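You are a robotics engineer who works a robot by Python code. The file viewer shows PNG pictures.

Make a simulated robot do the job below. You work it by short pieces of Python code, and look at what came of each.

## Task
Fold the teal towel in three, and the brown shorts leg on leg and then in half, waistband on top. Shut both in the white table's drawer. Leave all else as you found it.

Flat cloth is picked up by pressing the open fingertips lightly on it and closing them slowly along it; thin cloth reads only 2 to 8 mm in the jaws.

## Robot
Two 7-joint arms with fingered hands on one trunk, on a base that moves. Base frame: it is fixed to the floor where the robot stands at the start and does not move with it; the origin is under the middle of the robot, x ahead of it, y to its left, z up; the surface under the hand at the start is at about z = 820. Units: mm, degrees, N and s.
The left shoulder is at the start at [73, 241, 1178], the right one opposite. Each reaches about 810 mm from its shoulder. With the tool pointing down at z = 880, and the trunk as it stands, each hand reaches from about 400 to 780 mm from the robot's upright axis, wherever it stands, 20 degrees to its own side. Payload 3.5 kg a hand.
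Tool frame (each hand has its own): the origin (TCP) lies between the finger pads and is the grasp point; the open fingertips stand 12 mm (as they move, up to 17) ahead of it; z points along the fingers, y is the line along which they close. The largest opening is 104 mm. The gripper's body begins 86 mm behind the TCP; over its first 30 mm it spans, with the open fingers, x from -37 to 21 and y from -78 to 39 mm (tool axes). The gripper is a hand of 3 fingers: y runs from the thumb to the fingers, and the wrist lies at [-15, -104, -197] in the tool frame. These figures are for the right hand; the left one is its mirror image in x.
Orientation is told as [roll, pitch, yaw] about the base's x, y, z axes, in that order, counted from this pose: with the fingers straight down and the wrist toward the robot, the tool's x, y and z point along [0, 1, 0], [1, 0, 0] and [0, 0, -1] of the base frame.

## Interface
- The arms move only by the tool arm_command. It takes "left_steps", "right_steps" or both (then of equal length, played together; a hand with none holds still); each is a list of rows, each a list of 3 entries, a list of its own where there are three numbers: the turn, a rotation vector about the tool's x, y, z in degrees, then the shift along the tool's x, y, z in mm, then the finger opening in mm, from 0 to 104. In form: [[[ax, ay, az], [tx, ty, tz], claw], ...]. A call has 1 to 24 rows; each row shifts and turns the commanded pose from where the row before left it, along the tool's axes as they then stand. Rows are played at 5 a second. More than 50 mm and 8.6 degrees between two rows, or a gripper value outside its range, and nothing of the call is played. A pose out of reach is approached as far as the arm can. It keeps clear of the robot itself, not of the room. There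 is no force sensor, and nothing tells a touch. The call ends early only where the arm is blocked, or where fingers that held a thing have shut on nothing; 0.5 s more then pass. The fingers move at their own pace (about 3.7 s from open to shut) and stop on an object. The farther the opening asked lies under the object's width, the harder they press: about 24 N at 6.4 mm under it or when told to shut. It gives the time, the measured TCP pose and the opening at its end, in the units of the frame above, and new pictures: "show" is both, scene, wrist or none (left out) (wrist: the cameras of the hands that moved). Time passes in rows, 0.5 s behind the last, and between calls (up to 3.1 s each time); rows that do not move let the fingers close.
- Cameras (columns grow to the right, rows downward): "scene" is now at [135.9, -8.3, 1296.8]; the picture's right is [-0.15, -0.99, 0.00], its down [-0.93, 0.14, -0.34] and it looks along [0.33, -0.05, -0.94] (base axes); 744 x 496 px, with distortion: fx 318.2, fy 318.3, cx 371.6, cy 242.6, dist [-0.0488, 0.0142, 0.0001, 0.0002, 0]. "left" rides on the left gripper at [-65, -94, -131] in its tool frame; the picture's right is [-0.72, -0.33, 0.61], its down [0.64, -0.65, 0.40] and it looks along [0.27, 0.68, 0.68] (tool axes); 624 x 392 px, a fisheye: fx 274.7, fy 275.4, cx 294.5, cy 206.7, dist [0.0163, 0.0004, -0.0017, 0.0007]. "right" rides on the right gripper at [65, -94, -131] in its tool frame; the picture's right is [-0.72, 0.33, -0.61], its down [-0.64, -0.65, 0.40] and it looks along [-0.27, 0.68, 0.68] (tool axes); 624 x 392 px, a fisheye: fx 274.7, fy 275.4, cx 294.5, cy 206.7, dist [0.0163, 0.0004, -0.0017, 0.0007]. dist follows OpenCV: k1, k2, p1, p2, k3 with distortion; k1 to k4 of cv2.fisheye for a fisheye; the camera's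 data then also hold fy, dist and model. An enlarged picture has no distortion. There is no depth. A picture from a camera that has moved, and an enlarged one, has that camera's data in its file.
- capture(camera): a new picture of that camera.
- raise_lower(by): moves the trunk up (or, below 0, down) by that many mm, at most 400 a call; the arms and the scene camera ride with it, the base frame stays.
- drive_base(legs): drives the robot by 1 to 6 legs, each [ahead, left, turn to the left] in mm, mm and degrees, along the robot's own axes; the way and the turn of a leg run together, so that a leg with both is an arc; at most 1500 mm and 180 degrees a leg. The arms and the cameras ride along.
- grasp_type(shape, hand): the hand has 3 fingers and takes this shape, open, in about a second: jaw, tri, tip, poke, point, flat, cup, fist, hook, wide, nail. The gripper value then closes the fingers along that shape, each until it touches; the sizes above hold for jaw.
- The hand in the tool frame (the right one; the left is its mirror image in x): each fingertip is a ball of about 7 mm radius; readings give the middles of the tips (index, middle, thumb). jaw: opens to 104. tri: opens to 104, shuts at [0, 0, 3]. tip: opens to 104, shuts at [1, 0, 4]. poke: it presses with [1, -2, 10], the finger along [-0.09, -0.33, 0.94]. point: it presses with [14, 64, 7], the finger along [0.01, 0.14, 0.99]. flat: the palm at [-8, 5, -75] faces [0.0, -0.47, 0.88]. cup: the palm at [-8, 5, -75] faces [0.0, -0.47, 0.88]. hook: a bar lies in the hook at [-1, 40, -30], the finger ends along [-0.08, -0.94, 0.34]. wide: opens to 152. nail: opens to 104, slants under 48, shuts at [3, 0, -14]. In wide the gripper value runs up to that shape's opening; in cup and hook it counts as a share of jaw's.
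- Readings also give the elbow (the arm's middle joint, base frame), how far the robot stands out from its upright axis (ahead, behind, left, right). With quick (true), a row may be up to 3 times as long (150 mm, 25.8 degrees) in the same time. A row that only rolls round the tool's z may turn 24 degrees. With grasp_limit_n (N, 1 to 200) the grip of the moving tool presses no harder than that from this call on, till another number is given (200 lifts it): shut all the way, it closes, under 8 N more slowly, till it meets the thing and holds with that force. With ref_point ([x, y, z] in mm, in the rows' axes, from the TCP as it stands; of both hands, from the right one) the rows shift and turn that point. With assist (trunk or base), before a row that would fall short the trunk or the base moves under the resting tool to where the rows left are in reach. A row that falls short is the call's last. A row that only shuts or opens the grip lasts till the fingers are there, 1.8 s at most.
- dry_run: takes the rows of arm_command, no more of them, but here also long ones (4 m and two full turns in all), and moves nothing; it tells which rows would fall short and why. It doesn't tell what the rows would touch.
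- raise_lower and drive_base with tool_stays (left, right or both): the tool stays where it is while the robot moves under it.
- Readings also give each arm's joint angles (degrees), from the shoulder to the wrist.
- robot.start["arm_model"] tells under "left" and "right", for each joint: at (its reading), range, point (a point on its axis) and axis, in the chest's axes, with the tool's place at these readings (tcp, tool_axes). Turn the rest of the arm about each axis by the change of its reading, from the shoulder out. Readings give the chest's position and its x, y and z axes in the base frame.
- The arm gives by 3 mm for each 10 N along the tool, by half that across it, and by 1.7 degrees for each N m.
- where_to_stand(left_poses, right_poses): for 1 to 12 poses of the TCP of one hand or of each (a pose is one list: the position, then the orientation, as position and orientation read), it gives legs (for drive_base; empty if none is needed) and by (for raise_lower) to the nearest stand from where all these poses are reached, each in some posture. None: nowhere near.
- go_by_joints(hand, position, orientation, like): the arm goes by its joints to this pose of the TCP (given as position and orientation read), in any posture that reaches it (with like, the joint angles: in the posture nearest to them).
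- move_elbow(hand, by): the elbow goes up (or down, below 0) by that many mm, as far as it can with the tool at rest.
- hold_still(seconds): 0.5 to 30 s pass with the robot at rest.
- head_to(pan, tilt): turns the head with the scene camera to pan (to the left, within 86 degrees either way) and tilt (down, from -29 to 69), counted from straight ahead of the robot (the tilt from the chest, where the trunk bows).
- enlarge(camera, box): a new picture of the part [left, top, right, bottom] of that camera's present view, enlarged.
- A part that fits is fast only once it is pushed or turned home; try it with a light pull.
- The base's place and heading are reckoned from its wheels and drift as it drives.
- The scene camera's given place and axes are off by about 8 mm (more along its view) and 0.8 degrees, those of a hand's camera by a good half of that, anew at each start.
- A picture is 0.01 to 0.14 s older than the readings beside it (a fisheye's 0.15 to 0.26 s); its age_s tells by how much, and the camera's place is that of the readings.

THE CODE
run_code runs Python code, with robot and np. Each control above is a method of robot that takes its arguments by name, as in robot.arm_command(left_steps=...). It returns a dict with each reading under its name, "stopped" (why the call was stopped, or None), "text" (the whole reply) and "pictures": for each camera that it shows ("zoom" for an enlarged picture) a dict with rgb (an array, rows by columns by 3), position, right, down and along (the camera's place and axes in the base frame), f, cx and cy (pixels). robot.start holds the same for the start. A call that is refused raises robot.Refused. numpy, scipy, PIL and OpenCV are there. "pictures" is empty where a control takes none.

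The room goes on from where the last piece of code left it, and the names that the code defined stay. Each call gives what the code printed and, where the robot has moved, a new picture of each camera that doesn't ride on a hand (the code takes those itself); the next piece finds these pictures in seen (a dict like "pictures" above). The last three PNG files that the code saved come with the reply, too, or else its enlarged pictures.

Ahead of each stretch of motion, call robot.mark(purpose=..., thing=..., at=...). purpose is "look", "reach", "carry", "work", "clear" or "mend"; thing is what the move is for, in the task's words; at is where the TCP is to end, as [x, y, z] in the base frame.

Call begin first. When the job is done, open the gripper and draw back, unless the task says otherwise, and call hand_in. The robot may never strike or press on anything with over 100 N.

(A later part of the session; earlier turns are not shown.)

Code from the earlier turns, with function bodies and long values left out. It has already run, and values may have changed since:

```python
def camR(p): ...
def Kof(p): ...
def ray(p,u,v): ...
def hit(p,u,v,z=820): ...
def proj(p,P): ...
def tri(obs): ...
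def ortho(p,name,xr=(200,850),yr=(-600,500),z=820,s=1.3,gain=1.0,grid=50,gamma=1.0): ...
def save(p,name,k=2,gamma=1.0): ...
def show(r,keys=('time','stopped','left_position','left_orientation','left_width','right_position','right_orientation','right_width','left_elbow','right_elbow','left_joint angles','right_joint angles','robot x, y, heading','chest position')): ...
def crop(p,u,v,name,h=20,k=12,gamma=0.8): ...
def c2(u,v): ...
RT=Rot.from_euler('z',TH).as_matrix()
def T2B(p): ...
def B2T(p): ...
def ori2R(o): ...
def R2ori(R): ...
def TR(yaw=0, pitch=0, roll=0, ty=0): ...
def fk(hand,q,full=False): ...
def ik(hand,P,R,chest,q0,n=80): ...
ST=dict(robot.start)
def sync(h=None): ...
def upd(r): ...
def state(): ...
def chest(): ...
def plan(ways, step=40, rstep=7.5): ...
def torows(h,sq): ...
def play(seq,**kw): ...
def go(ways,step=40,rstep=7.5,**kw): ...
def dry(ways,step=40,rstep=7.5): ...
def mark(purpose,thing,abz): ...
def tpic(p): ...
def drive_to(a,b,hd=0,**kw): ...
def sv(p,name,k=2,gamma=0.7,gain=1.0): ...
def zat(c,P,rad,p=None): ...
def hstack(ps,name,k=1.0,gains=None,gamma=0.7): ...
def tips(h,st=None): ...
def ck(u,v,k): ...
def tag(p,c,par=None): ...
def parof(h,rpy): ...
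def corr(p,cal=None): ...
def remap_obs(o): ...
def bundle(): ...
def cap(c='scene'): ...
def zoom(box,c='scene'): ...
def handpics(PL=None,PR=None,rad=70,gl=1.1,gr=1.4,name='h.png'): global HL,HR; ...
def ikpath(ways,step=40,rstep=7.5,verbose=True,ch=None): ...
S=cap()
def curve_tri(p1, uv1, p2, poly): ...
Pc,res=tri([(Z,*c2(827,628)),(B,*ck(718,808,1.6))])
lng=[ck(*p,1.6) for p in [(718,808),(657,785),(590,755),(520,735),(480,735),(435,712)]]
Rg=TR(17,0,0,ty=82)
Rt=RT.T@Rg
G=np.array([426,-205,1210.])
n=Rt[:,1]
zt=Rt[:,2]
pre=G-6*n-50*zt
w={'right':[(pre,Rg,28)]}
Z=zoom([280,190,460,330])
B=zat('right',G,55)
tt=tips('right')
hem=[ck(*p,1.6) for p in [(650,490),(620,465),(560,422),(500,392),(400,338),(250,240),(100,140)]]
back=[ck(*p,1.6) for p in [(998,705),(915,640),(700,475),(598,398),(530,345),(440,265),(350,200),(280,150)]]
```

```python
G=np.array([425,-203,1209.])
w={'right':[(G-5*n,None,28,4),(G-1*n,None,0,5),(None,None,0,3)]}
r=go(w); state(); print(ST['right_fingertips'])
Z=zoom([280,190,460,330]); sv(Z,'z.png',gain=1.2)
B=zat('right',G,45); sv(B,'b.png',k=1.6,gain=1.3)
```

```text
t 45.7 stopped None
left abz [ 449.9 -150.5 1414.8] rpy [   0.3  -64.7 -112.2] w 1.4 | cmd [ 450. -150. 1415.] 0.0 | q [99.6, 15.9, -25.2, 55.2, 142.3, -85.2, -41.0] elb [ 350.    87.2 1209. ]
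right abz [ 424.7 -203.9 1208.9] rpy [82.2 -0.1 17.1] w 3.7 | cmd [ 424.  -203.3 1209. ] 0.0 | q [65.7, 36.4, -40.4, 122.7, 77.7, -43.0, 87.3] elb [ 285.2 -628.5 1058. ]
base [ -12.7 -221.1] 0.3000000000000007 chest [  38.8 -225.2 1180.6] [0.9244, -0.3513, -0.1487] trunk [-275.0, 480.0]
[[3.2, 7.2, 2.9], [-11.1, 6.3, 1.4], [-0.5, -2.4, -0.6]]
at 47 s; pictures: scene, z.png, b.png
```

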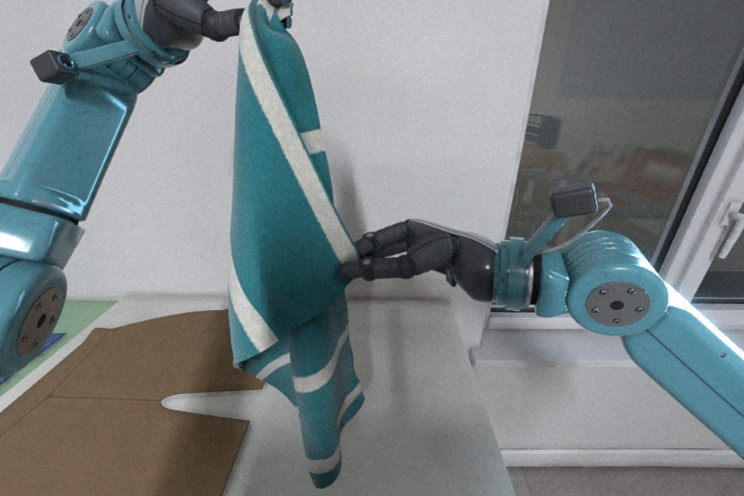

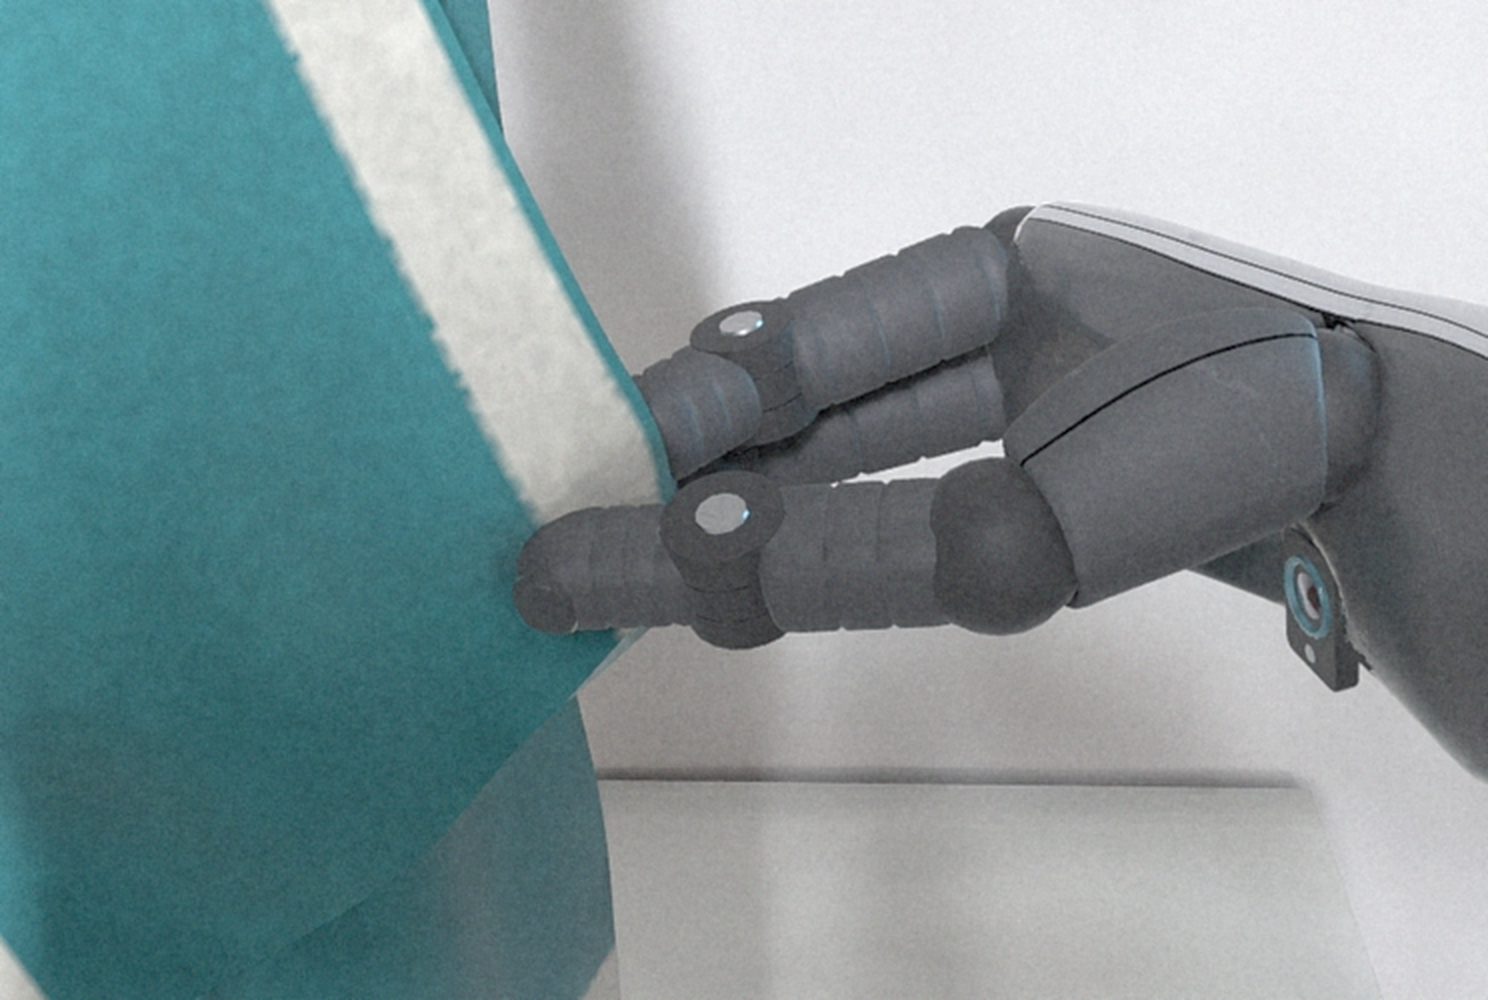

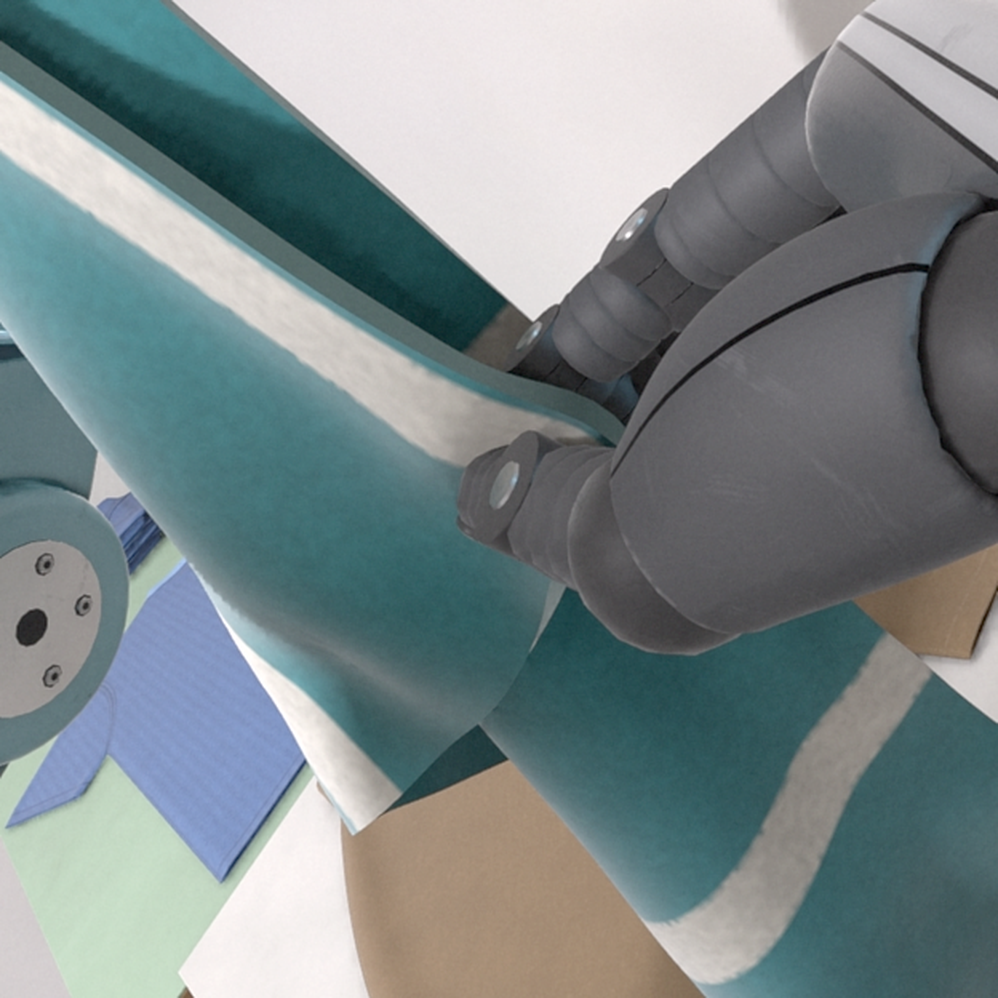

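```python
w={'left':[([460,-125,1400],TR(-60,-62),0,7),([470,-118,1375],TR(-15,-60),0,7)],'right':[([440,-290,1290],TR(17,-25,0,ty=50),0,7),([470,-332,1375],TR(15,-60),0,7)]}
ikpath(w); dry(w)
mark('work','teal towel',[470,-332,1375])
r=go(w); state(); print(ST['left_fingertips'],ST['right_fingertips'])
S=cap(); sv(S,'s.png',gamma=0.9)
handpics(rad=70)
```

```text
left worst 0.2 q [114.6  42.9 -56.6 131.   36.2 -82.8  67.9] elbow [ 280.8  204.  1258.5]
right worst 0.0 q [111.4  41.4 -52.6 131.2  35.4 -85.1  65.3] elbow [ 291.2 -647.3 1248.3]
16 rows: every row is in reach
left fingertips at the last pose, as now bent (base frame): [[401.0, -292.0, 1385.0], [403.0, -270.0, 1375.0], [396.0, -280.0, 1376.0]]
right fingertips at the last pose, as now bent (base frame): [[326.0, -477.0, 1380.0], [323.0, -492.0, 1379.0], [319.0, -480.0, 1373.0]]
t 53.7 stopped None
left abz [ 469.7 -118.1 1375.1] rpy [  0.3 -60.2 -15. ] w 1.4 | cmd [ 470. -118. 1375.] 0.0 | q [112.8, 42.0, -54.9, 131.3, 35.2, -83.9, 66.8] elb [ 285.1  200.5 1254. ]
right abz [ 470.5 -333.4 1375.4] rpy [ -0.3 -59.8  15.3] w 2.0 | cmd [ 470. -332. 1375.] 0.0 | q [110.7, 41.5, -52.0, 131.1, 35.5, -84.9, 64.6] elb [ 291.4 -647.6 1247. ]
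base [ -12.7 -221.1] 0.3000000000000007 chest [  38.3 -225.1 1181.7] [0.9245, -0.3514, -0.1476] trunk [-275.0, 480.0]
[[-7.6, 12.8, 5.3], [10.8, 0.2, 0.1], [0.0, 1.1, 0.8]] [[6.9, 7.3, 3.9], [-11.0, 6.1, 2.6], [-0.3, -2.1, -0.2]]
at 55 s; pictures: scene, s.png, h.png
```

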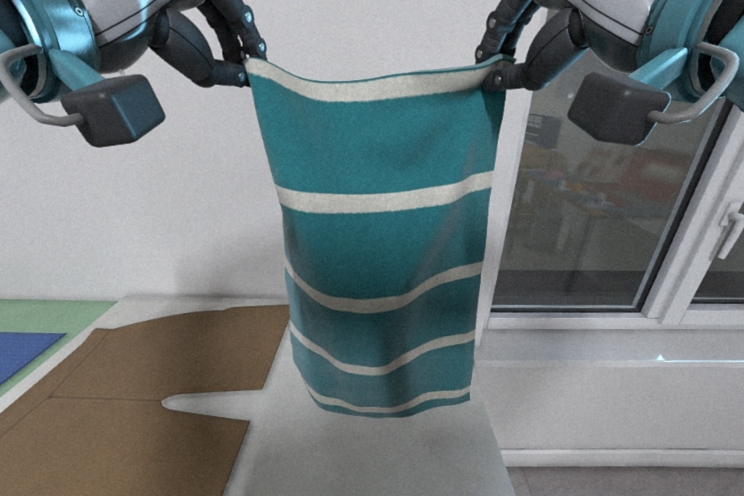

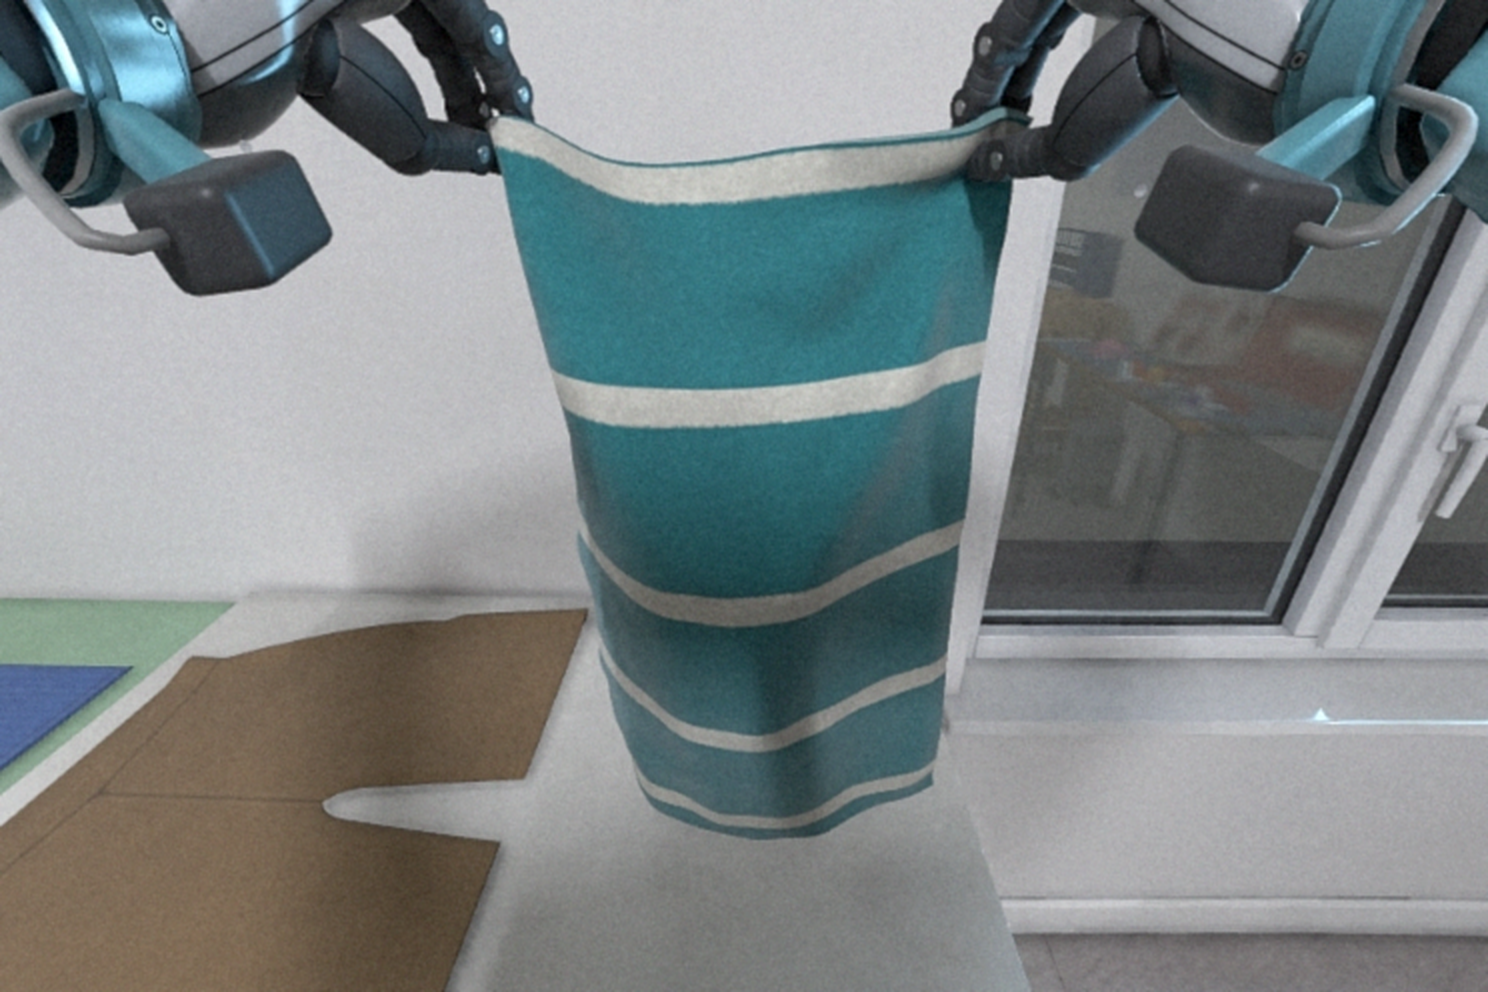

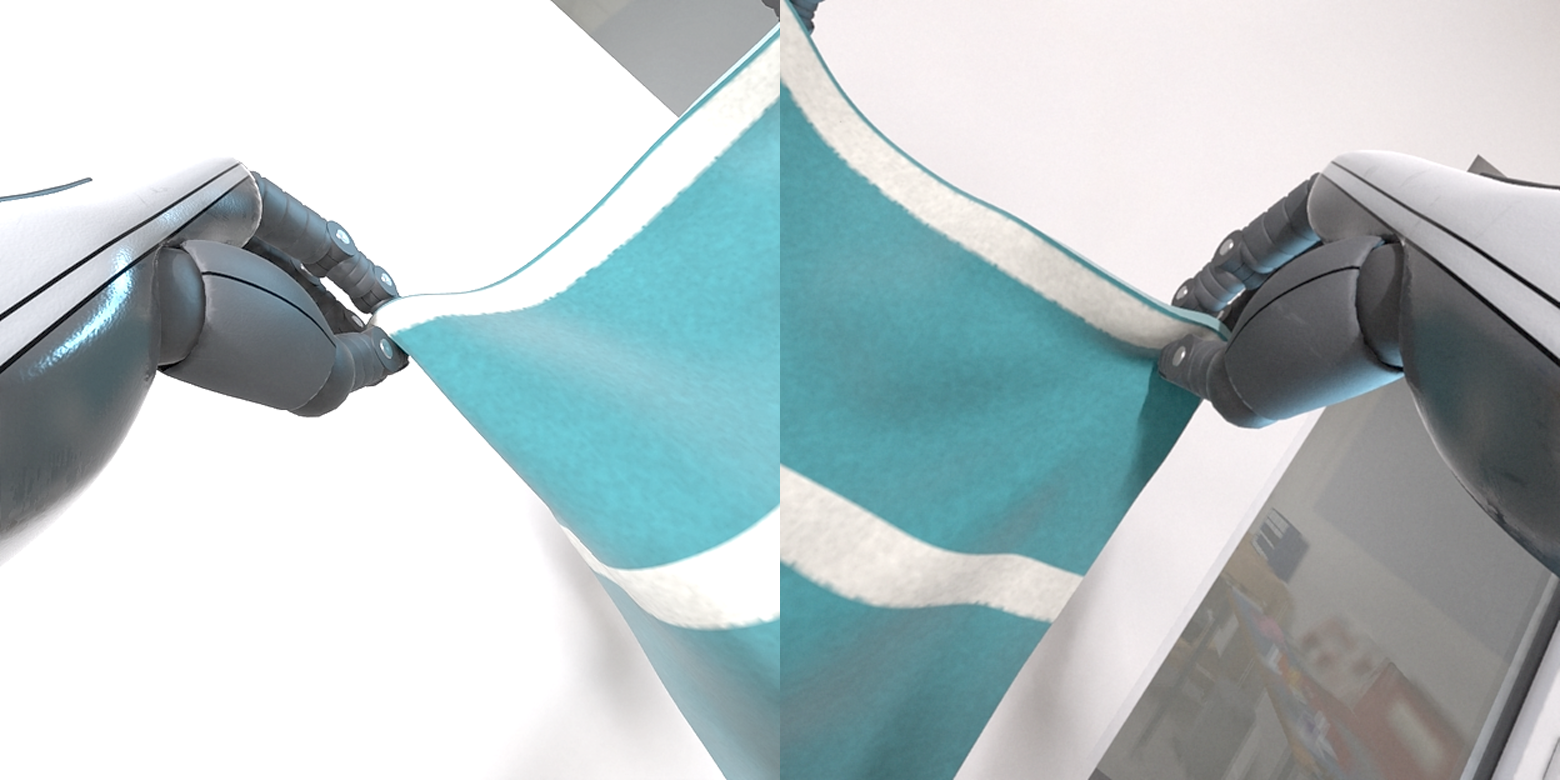

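```python
Z=zoom([260,230,500,430]); sv(Z,'z.png',gain=1.2)
A=zat('left',[490,-170,1120],230); sv(A,'a.png',k=1.6,gain=0.9)
B=zat('right',[490,-250,1120],230); sv(B,'b.png',k=1.6,gain=1.2)
```

```text
at 57 s; pictures: z.png, a.png, b.png
```

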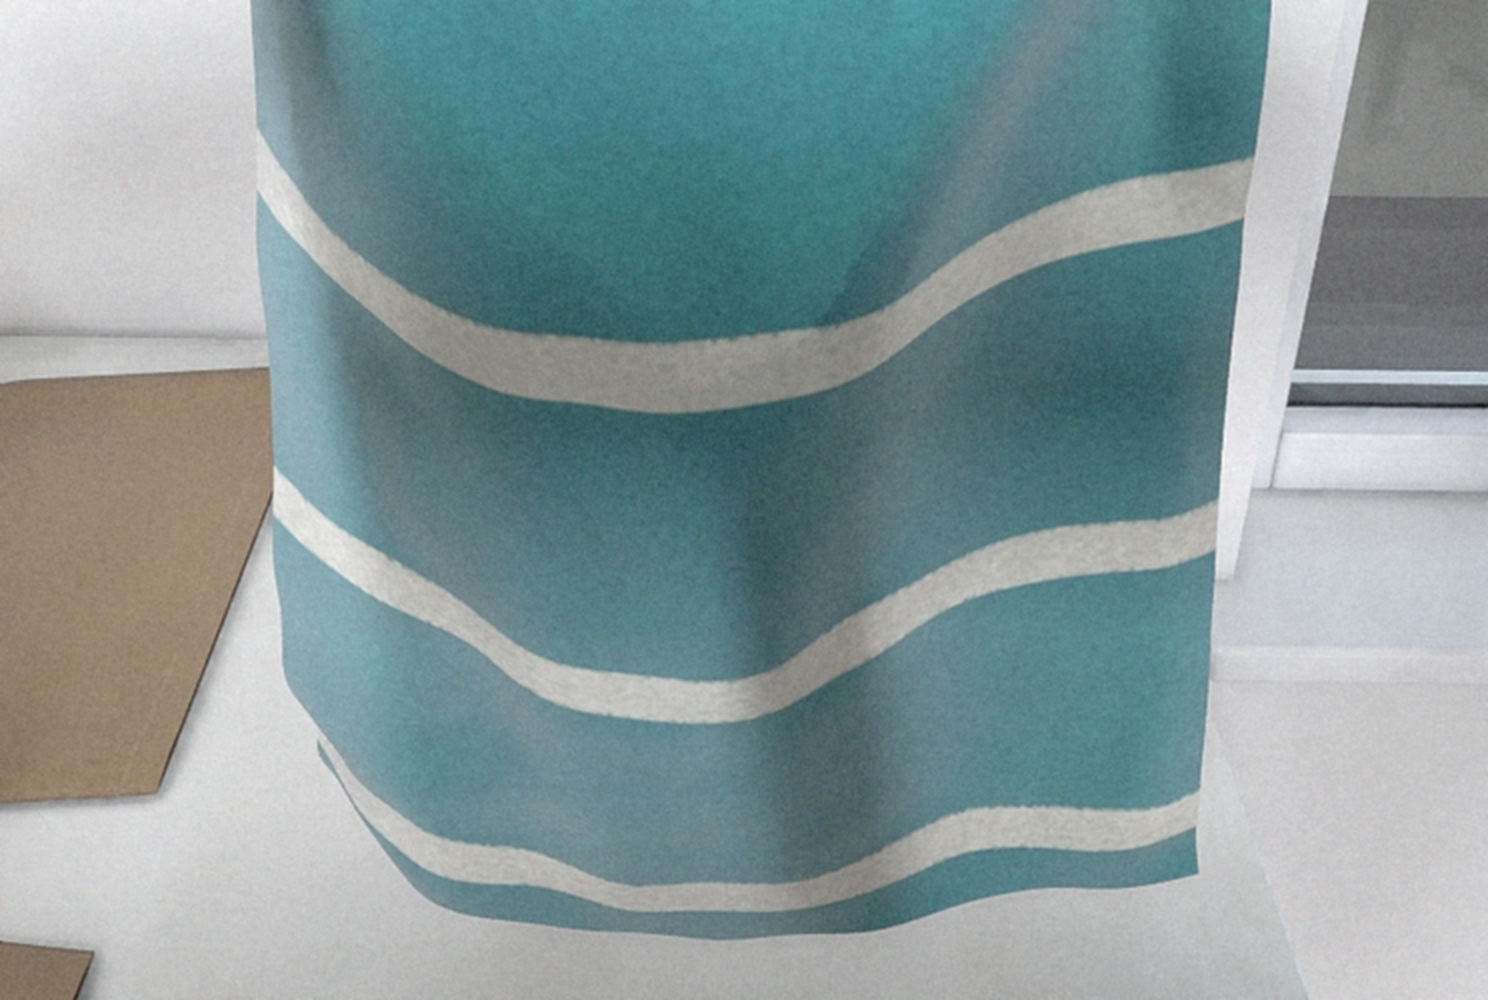

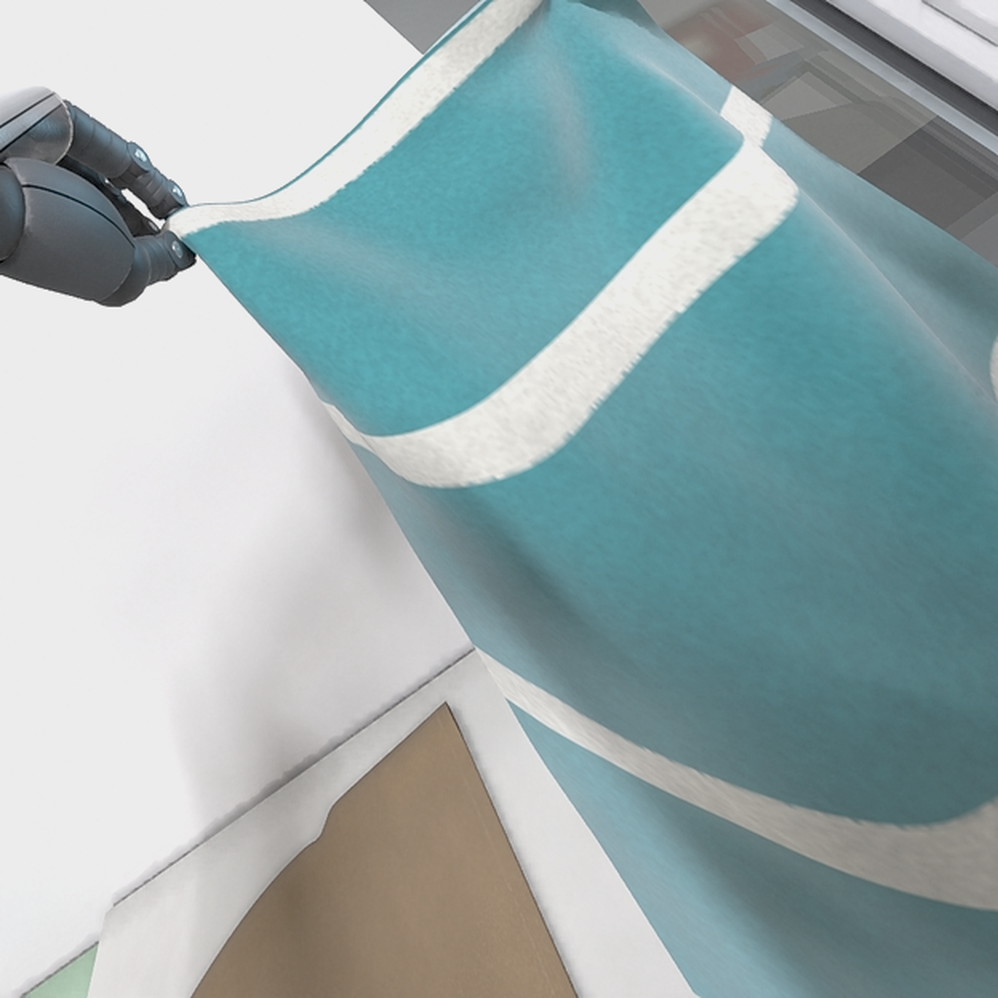

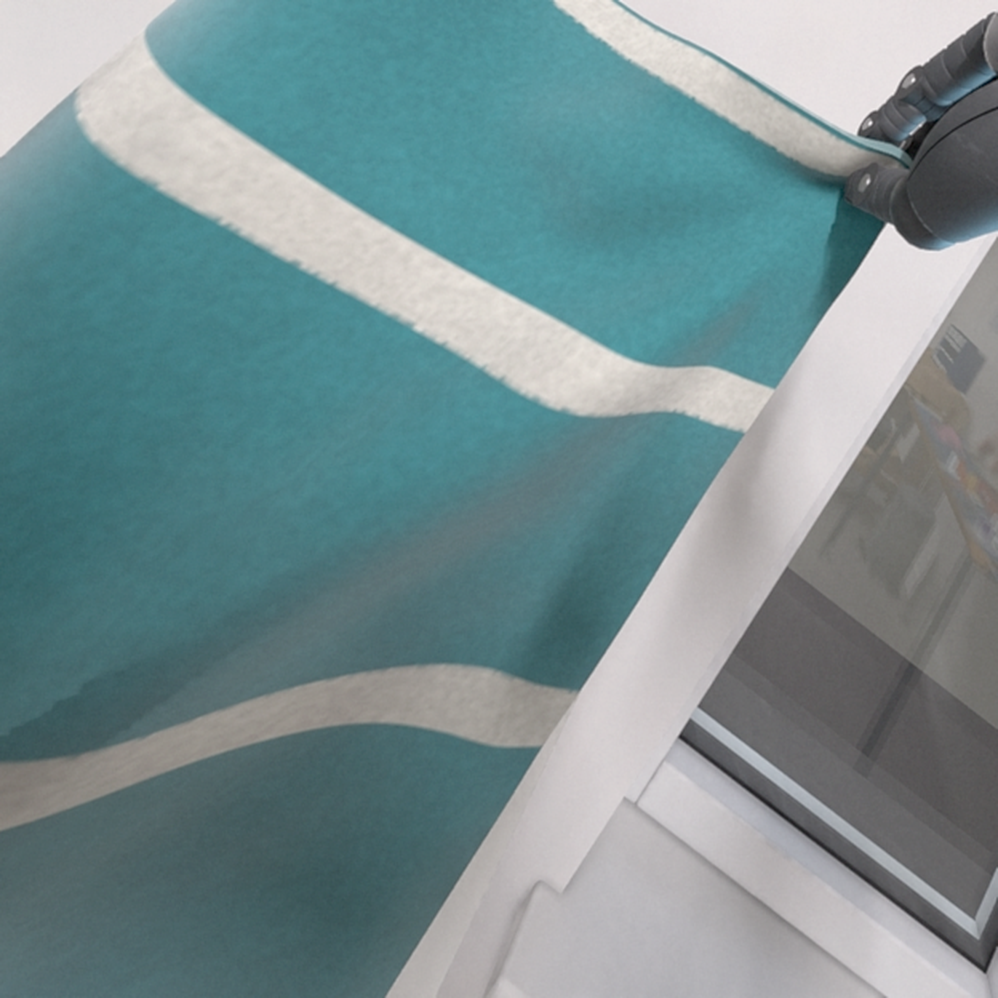

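```python
S=cap(); Rr=cap('right'); Ll=cap('left')
for zz,bb in [((1254,158),(578,690)),((1245,217),(543,745))]:
    print('right edge',tri([(Z,*c2(*zz)),(B,*ck(*bb,1.6))]))
print('left edge',tri([(Z,*c2(257,127)),(A,*ck(474,648,1.6))]),tri([(Z,*c2(256,190)),(A,*ck(507,700,1.6))]))
print(tri([(S,*c2(986,343)),(B,*ck(775,389,1.6))]))
hstack([Ll,Rr],'h.png',k=1.4,gains=[1,1.2])
def hita(p,u,v,a):
    d=ray(p,u,v); return p['position']+d*(a-p['position'][0])/d[0]
for uv in [(1254,158),(1218,502),(1200,792),(1197,874)]: print(hita(Z,*c2(*uv),490))
```

```text
right edge (array([ 495.5, -361.3, 1177.2]), array([0.4, 0.4]))
right edge (array([ 497.7, -362.7, 1159. ]), array([0.2, 0.2]))
left edge (array([ 503.3, -115.9, 1181.4]), array([1.2, 1.2])) (array([ 502. , -114.3, 1164.3]), array([1.5, 1.5]))
(array([ 497. , -355.6, 1286.6]), array([0.2, 0.2]))
[ 490.  -359.4 1180. ]
[ 490.  -366.  1073.9]
[ 490.  -376.7  962.3]
[ 490.  -380.8  926. ]
at 57 s; pictures: h.png
```

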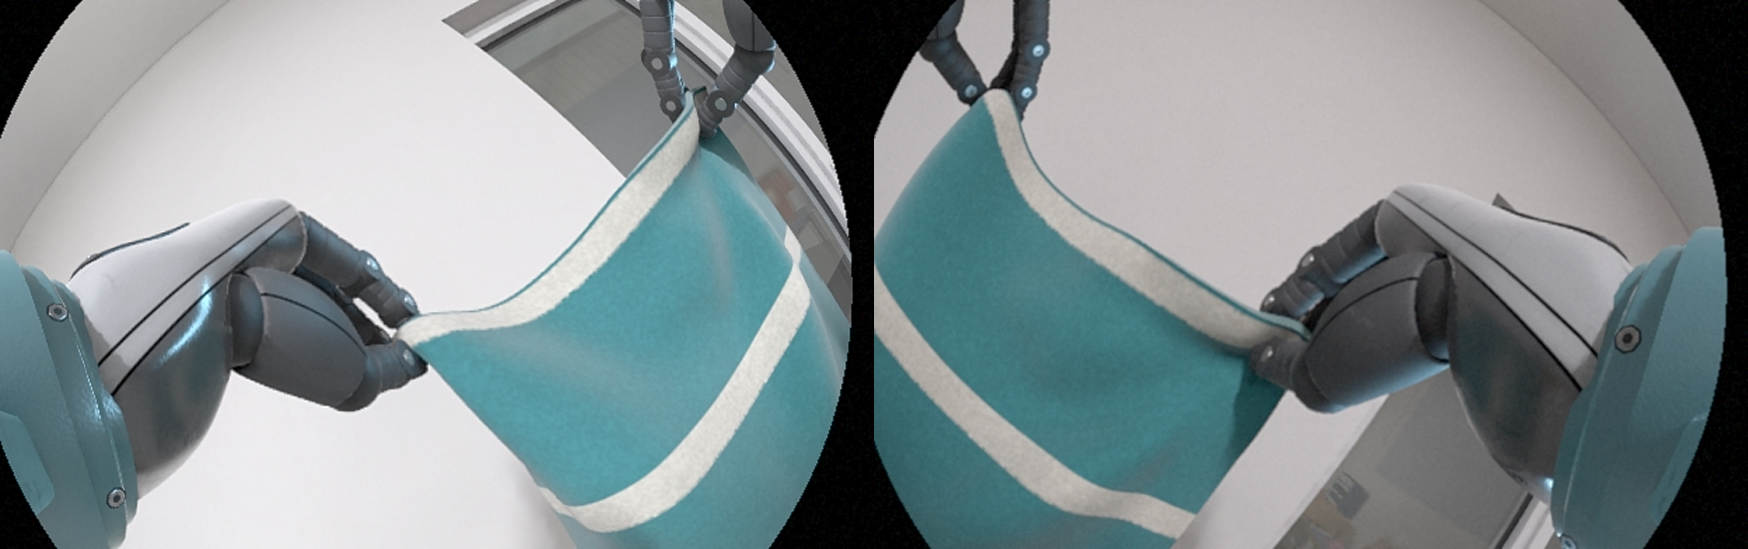

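```python
def both(a,z,pitch,bl=-116,br=-338,yl=15,yr=15,g=0,n=1,dzl=0,dal=0):
    return ([a+dal,bl,z+dzl],TR(yl,pitch),g,n),([a,br,z],TR(yr,pitch),g,n)
def W(*pairs): return {'left':[p[0] for p in pairs],'right':[p[1] for p in pairs]}
w=W(both(445,1300,-55,n=5),both(470,1275,-55,n=2),both(520,1245,-52,n=2),both(600,1175,-45,n=4),both(690,1085,-36,n=5),both(745,1020,-30,n=3))
ikpath(w); dry(w)
mark('work','teal towel',[745,-338,1020])
r=go(w); state()
r=upd(robot.head_to(pan=0,tilt=50))
S=cap(); ortho(S,'o.png',xr=(300,900),yr=(-500,50),z=824,s=1.8,gamma=0.8)
handpics([650,-150,880],[650,-310,880],rad=200)
```

```text
left worst 0.1 q [ 107.2    7.6 -116.7   60.9   37.6  -58.8   97. ] elbow [ 358.1   30.9 1212. ]
right worst 5.4 q [ 88.8  25.2 -80.4  68.1  34.4 -36.2  50.6] elbow [ 340.9 -567.5 1135.4]
21 rows: every row is in reach
left fingertips at the last pose, as now bent (base frame): [[667.0, -384.0, 1023.0], [655.0, -365.0, 1020.0], [655.0, -376.0, 1021.0]]
right fingertips at the last pose, as now bent (base frame): [[583.0, -578.0, 1020.0], [580.0, -595.0, 1020.0], [573.0, -583.0, 1019.0]]
t 61.9 stopped None
left abz [ 745.2 -116.5 1020.8] rpy [  0.4 -30.2  14.8] w 1.4 | cmd [ 745. -116. 1020.] 0.0 | q [106.7, 7.8, -115.1, 60.8, 36.6, -59.7, 95.9] elb [ 358.5   31.6 1208. ]
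right abz [ 745.2 -338.5 1019.9] rpy [  0.2 -30.2  15.2] w 1.7 | cmd [ 745. -338. 1020.] 0.0 | q [86.7, 25.1, -76.4, 68.2, 34.2, -37.0, 47.4] elb [ 339.7 -566.9 1126. ]
base [ -12.7 -221.1] 0.3000000000000007 chest [  38.7 -225.2 1180.7] [0.9244, -0.3513, -0.1485] trunk [-275.0, 480.0]
at 63 s; pictures: scene, o.png, h.png
```

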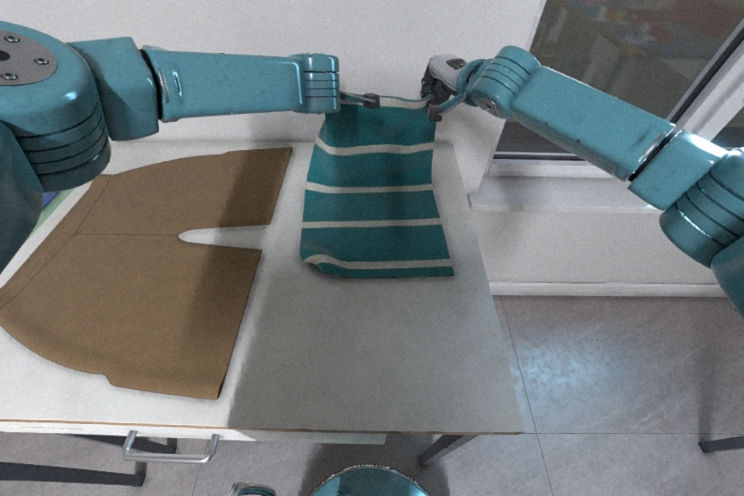

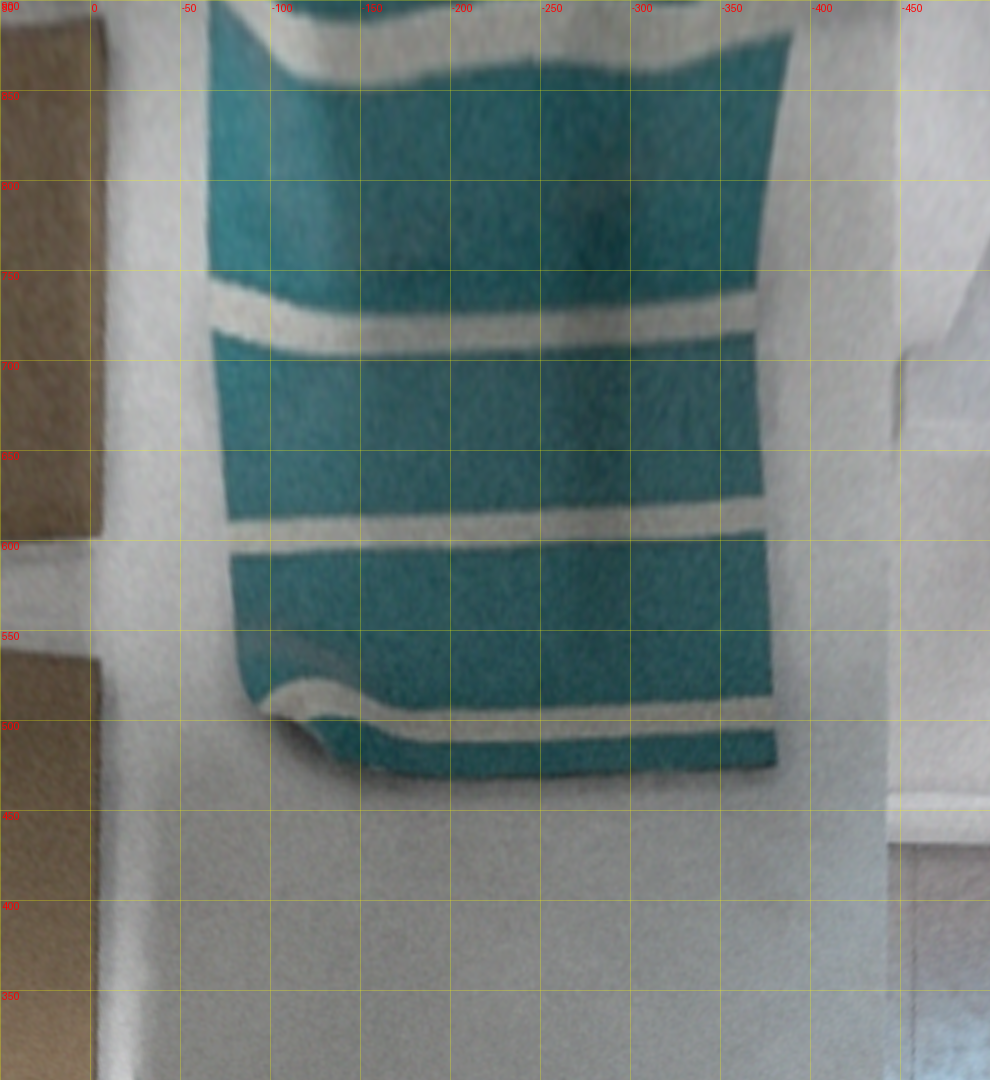

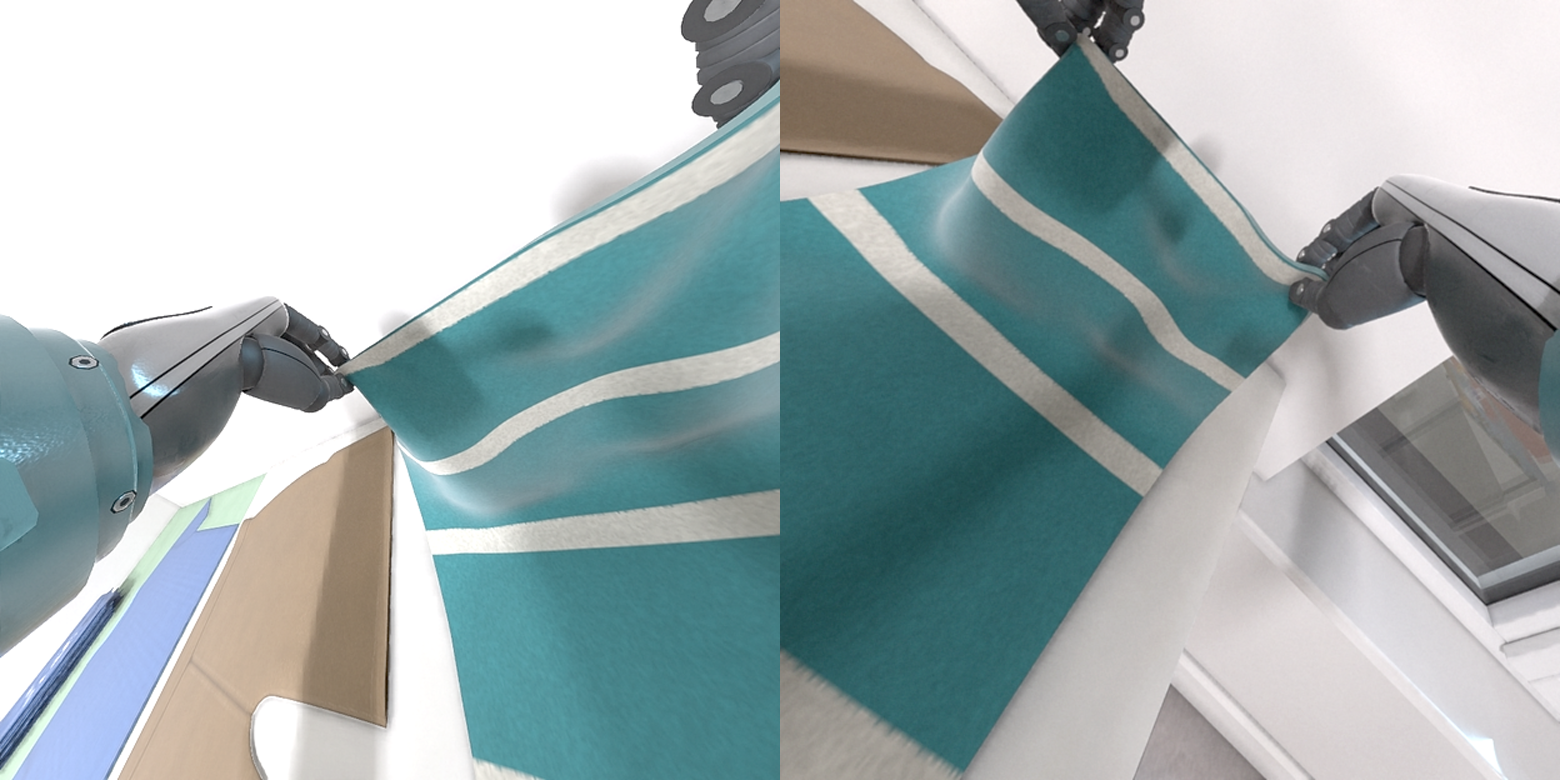

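```python
w=W(both(745,975,-32,bl=-123,br=-345,n=2,dal=-5),both(715,920,-35,bl=-129,br=-351,n=3,dal=-10),both(675,872,-35,bl=-133,br=-355,n=3,dal=-14),both(652,846,-35,bl=-134,br=-357,n=3,dal=-15))
ikpath(w)
mark('work','teal towel',[652,-357,846])
r=go(w); state()
Z=zoom([270,140,490,290]); sv(Z,'z.png',gain=1.2)
handpics([690,-130,830],[690,-340,830],rad=110)
```

```text
left worst 0.2 q [  90.2    7.8 -125.4   79.    12.   -78.7  125.8] elbow [ 354.1   34.4 1117.2]
right worst 0.2 q [ 52.4  32.2 -64.   84.8 -12.2 -32.4  71.3] elbow [ 255.1 -604.   992.5]
t 65.9 stopped None
left abz [ 637.6 -134.2  846.3] rpy [  0.2 -35.   14.8] w 1.4 | cmd [ 637. -134.  846.] 0.0 | q [86.1, 10.2, -118.6, 78.8, 7.3, -79.4, 120.4] elb [ 349.    45.1 1099. ]
right abz [ 651.9 -358.1  845.5] rpy [ -0.3 -34.9  15.4] w 1.7 | cmd [ 652. -357.  846.] 0.0 | q [52.1, 32.2, -63.6, 84.7, -11.6, -32.0, 70.2] elb [ 254.3 -604.   992. ]
base [ -12.7 -221.1] 0.3000000000000007 chest [  38.7 -225.2 1180.7] [0.9244, -0.3513, -0.1485] trunk [-275.0, 480.0]
at 66 s; pictures: scene, z.png, h.png
```

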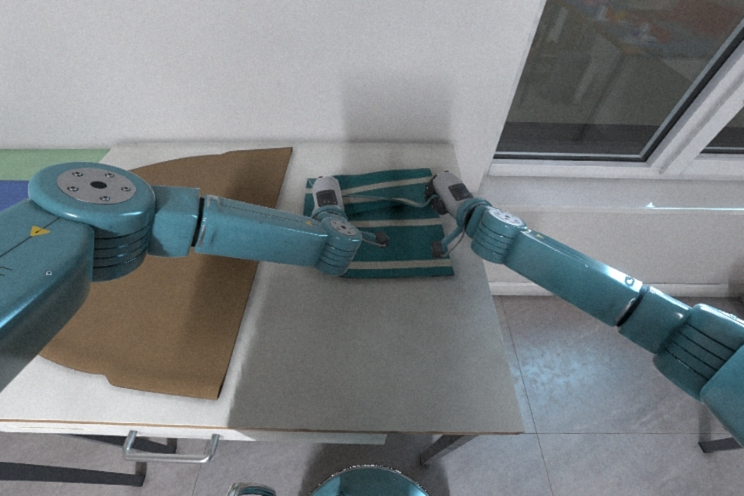

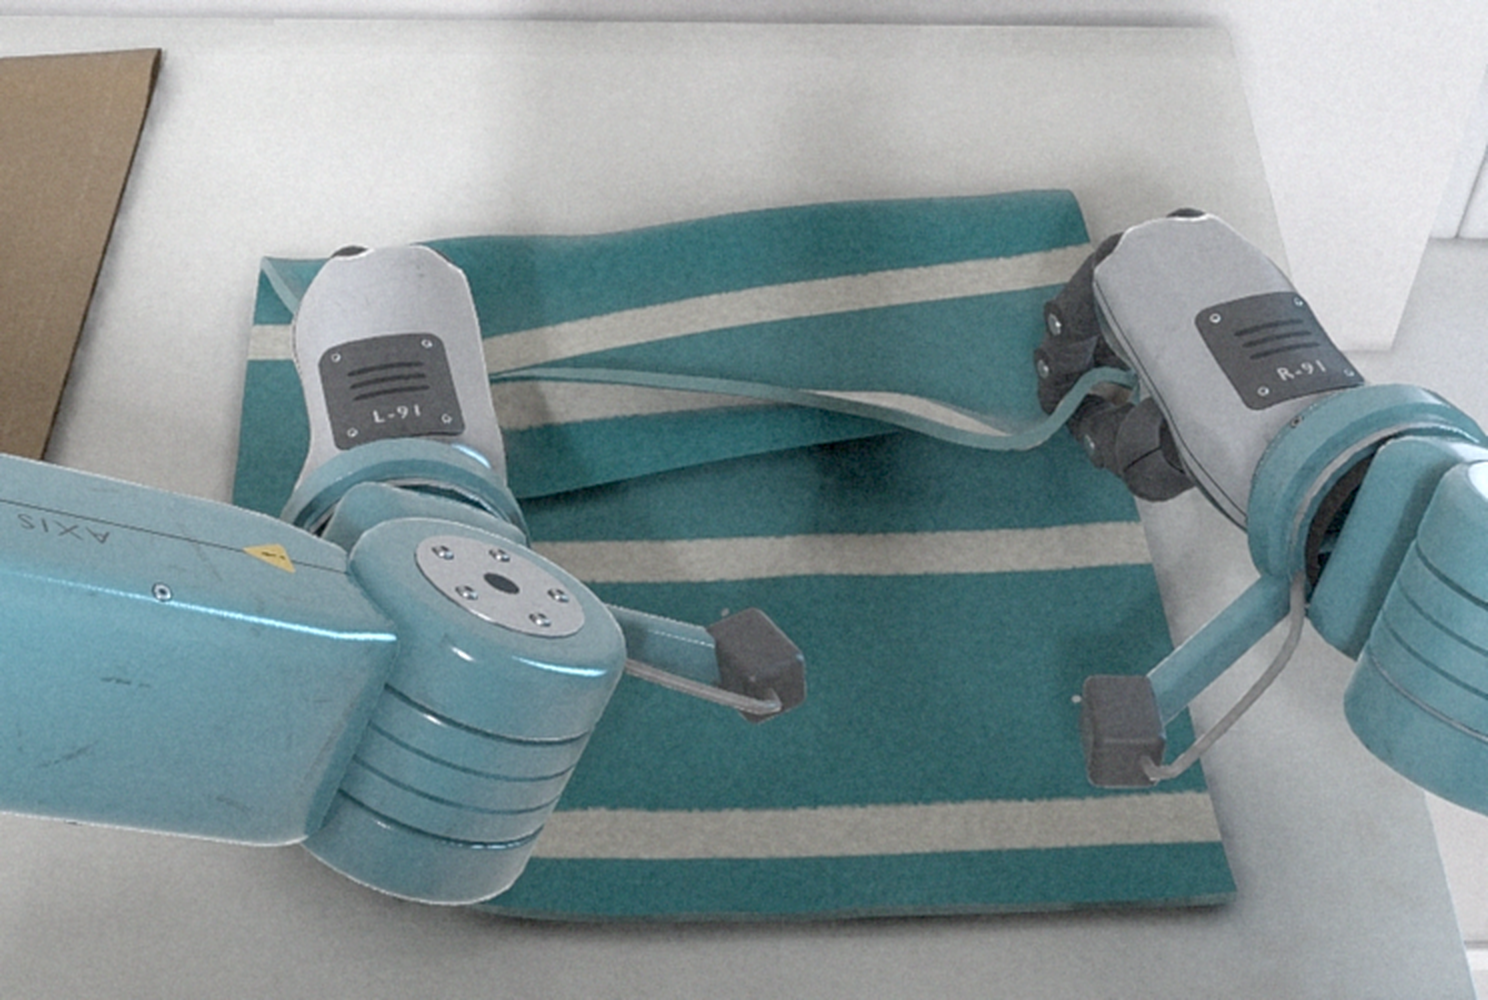

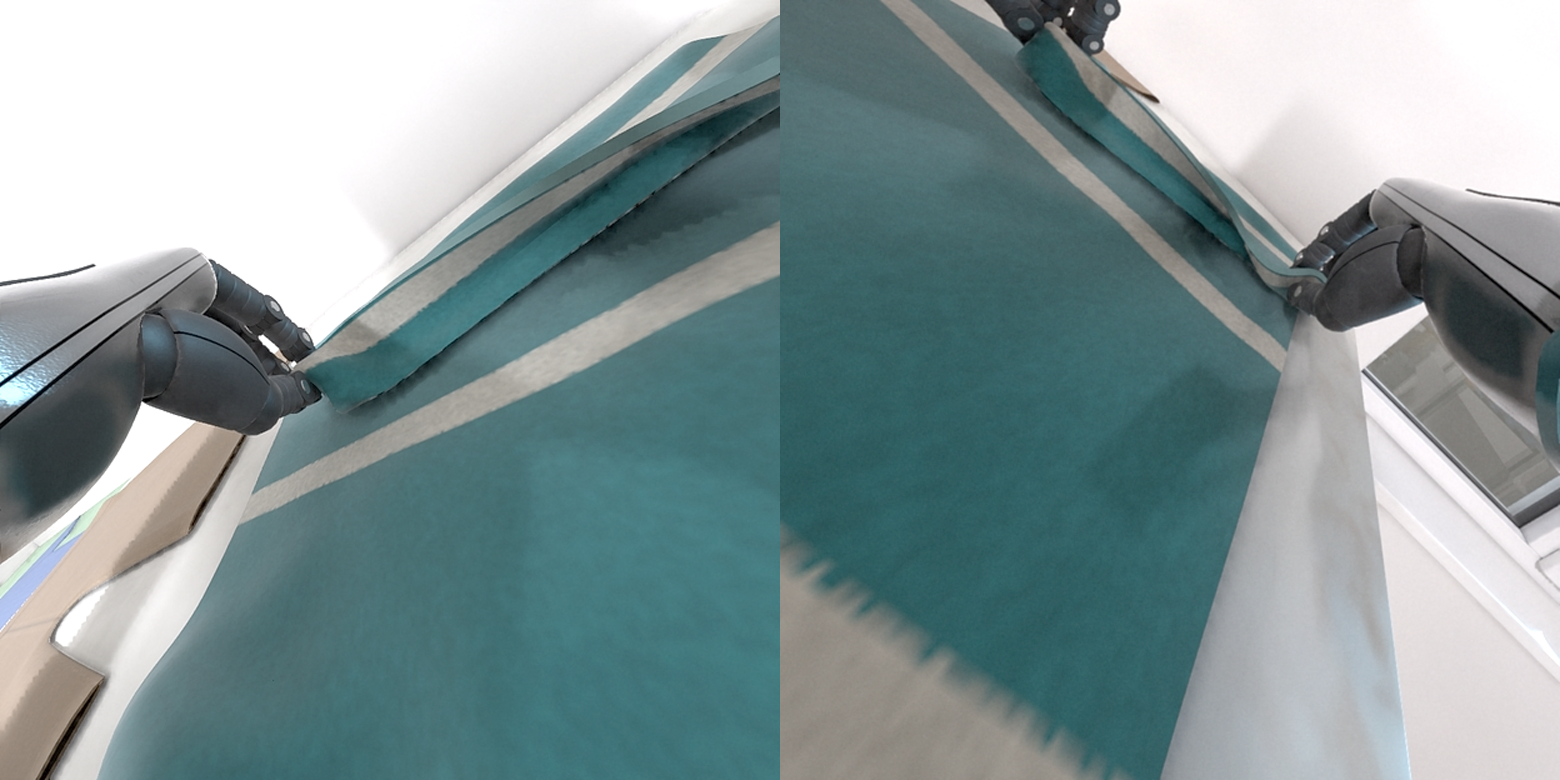

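```python
ortho(Z,'o.png',xr=(440,860),yr=(-440,-20),z=828,s=2.6,gamma=0.75,gain=1.2,grid=20)
A=zat('left',B2T(ST['left_position']),40); B=zat('right',B2T(ST['left_position']),55); hstack([A,B],'h.png',k=1.3,gains=[1.2,1.5])
```

```text
at 66 s; pictures: o.png, h.png
```

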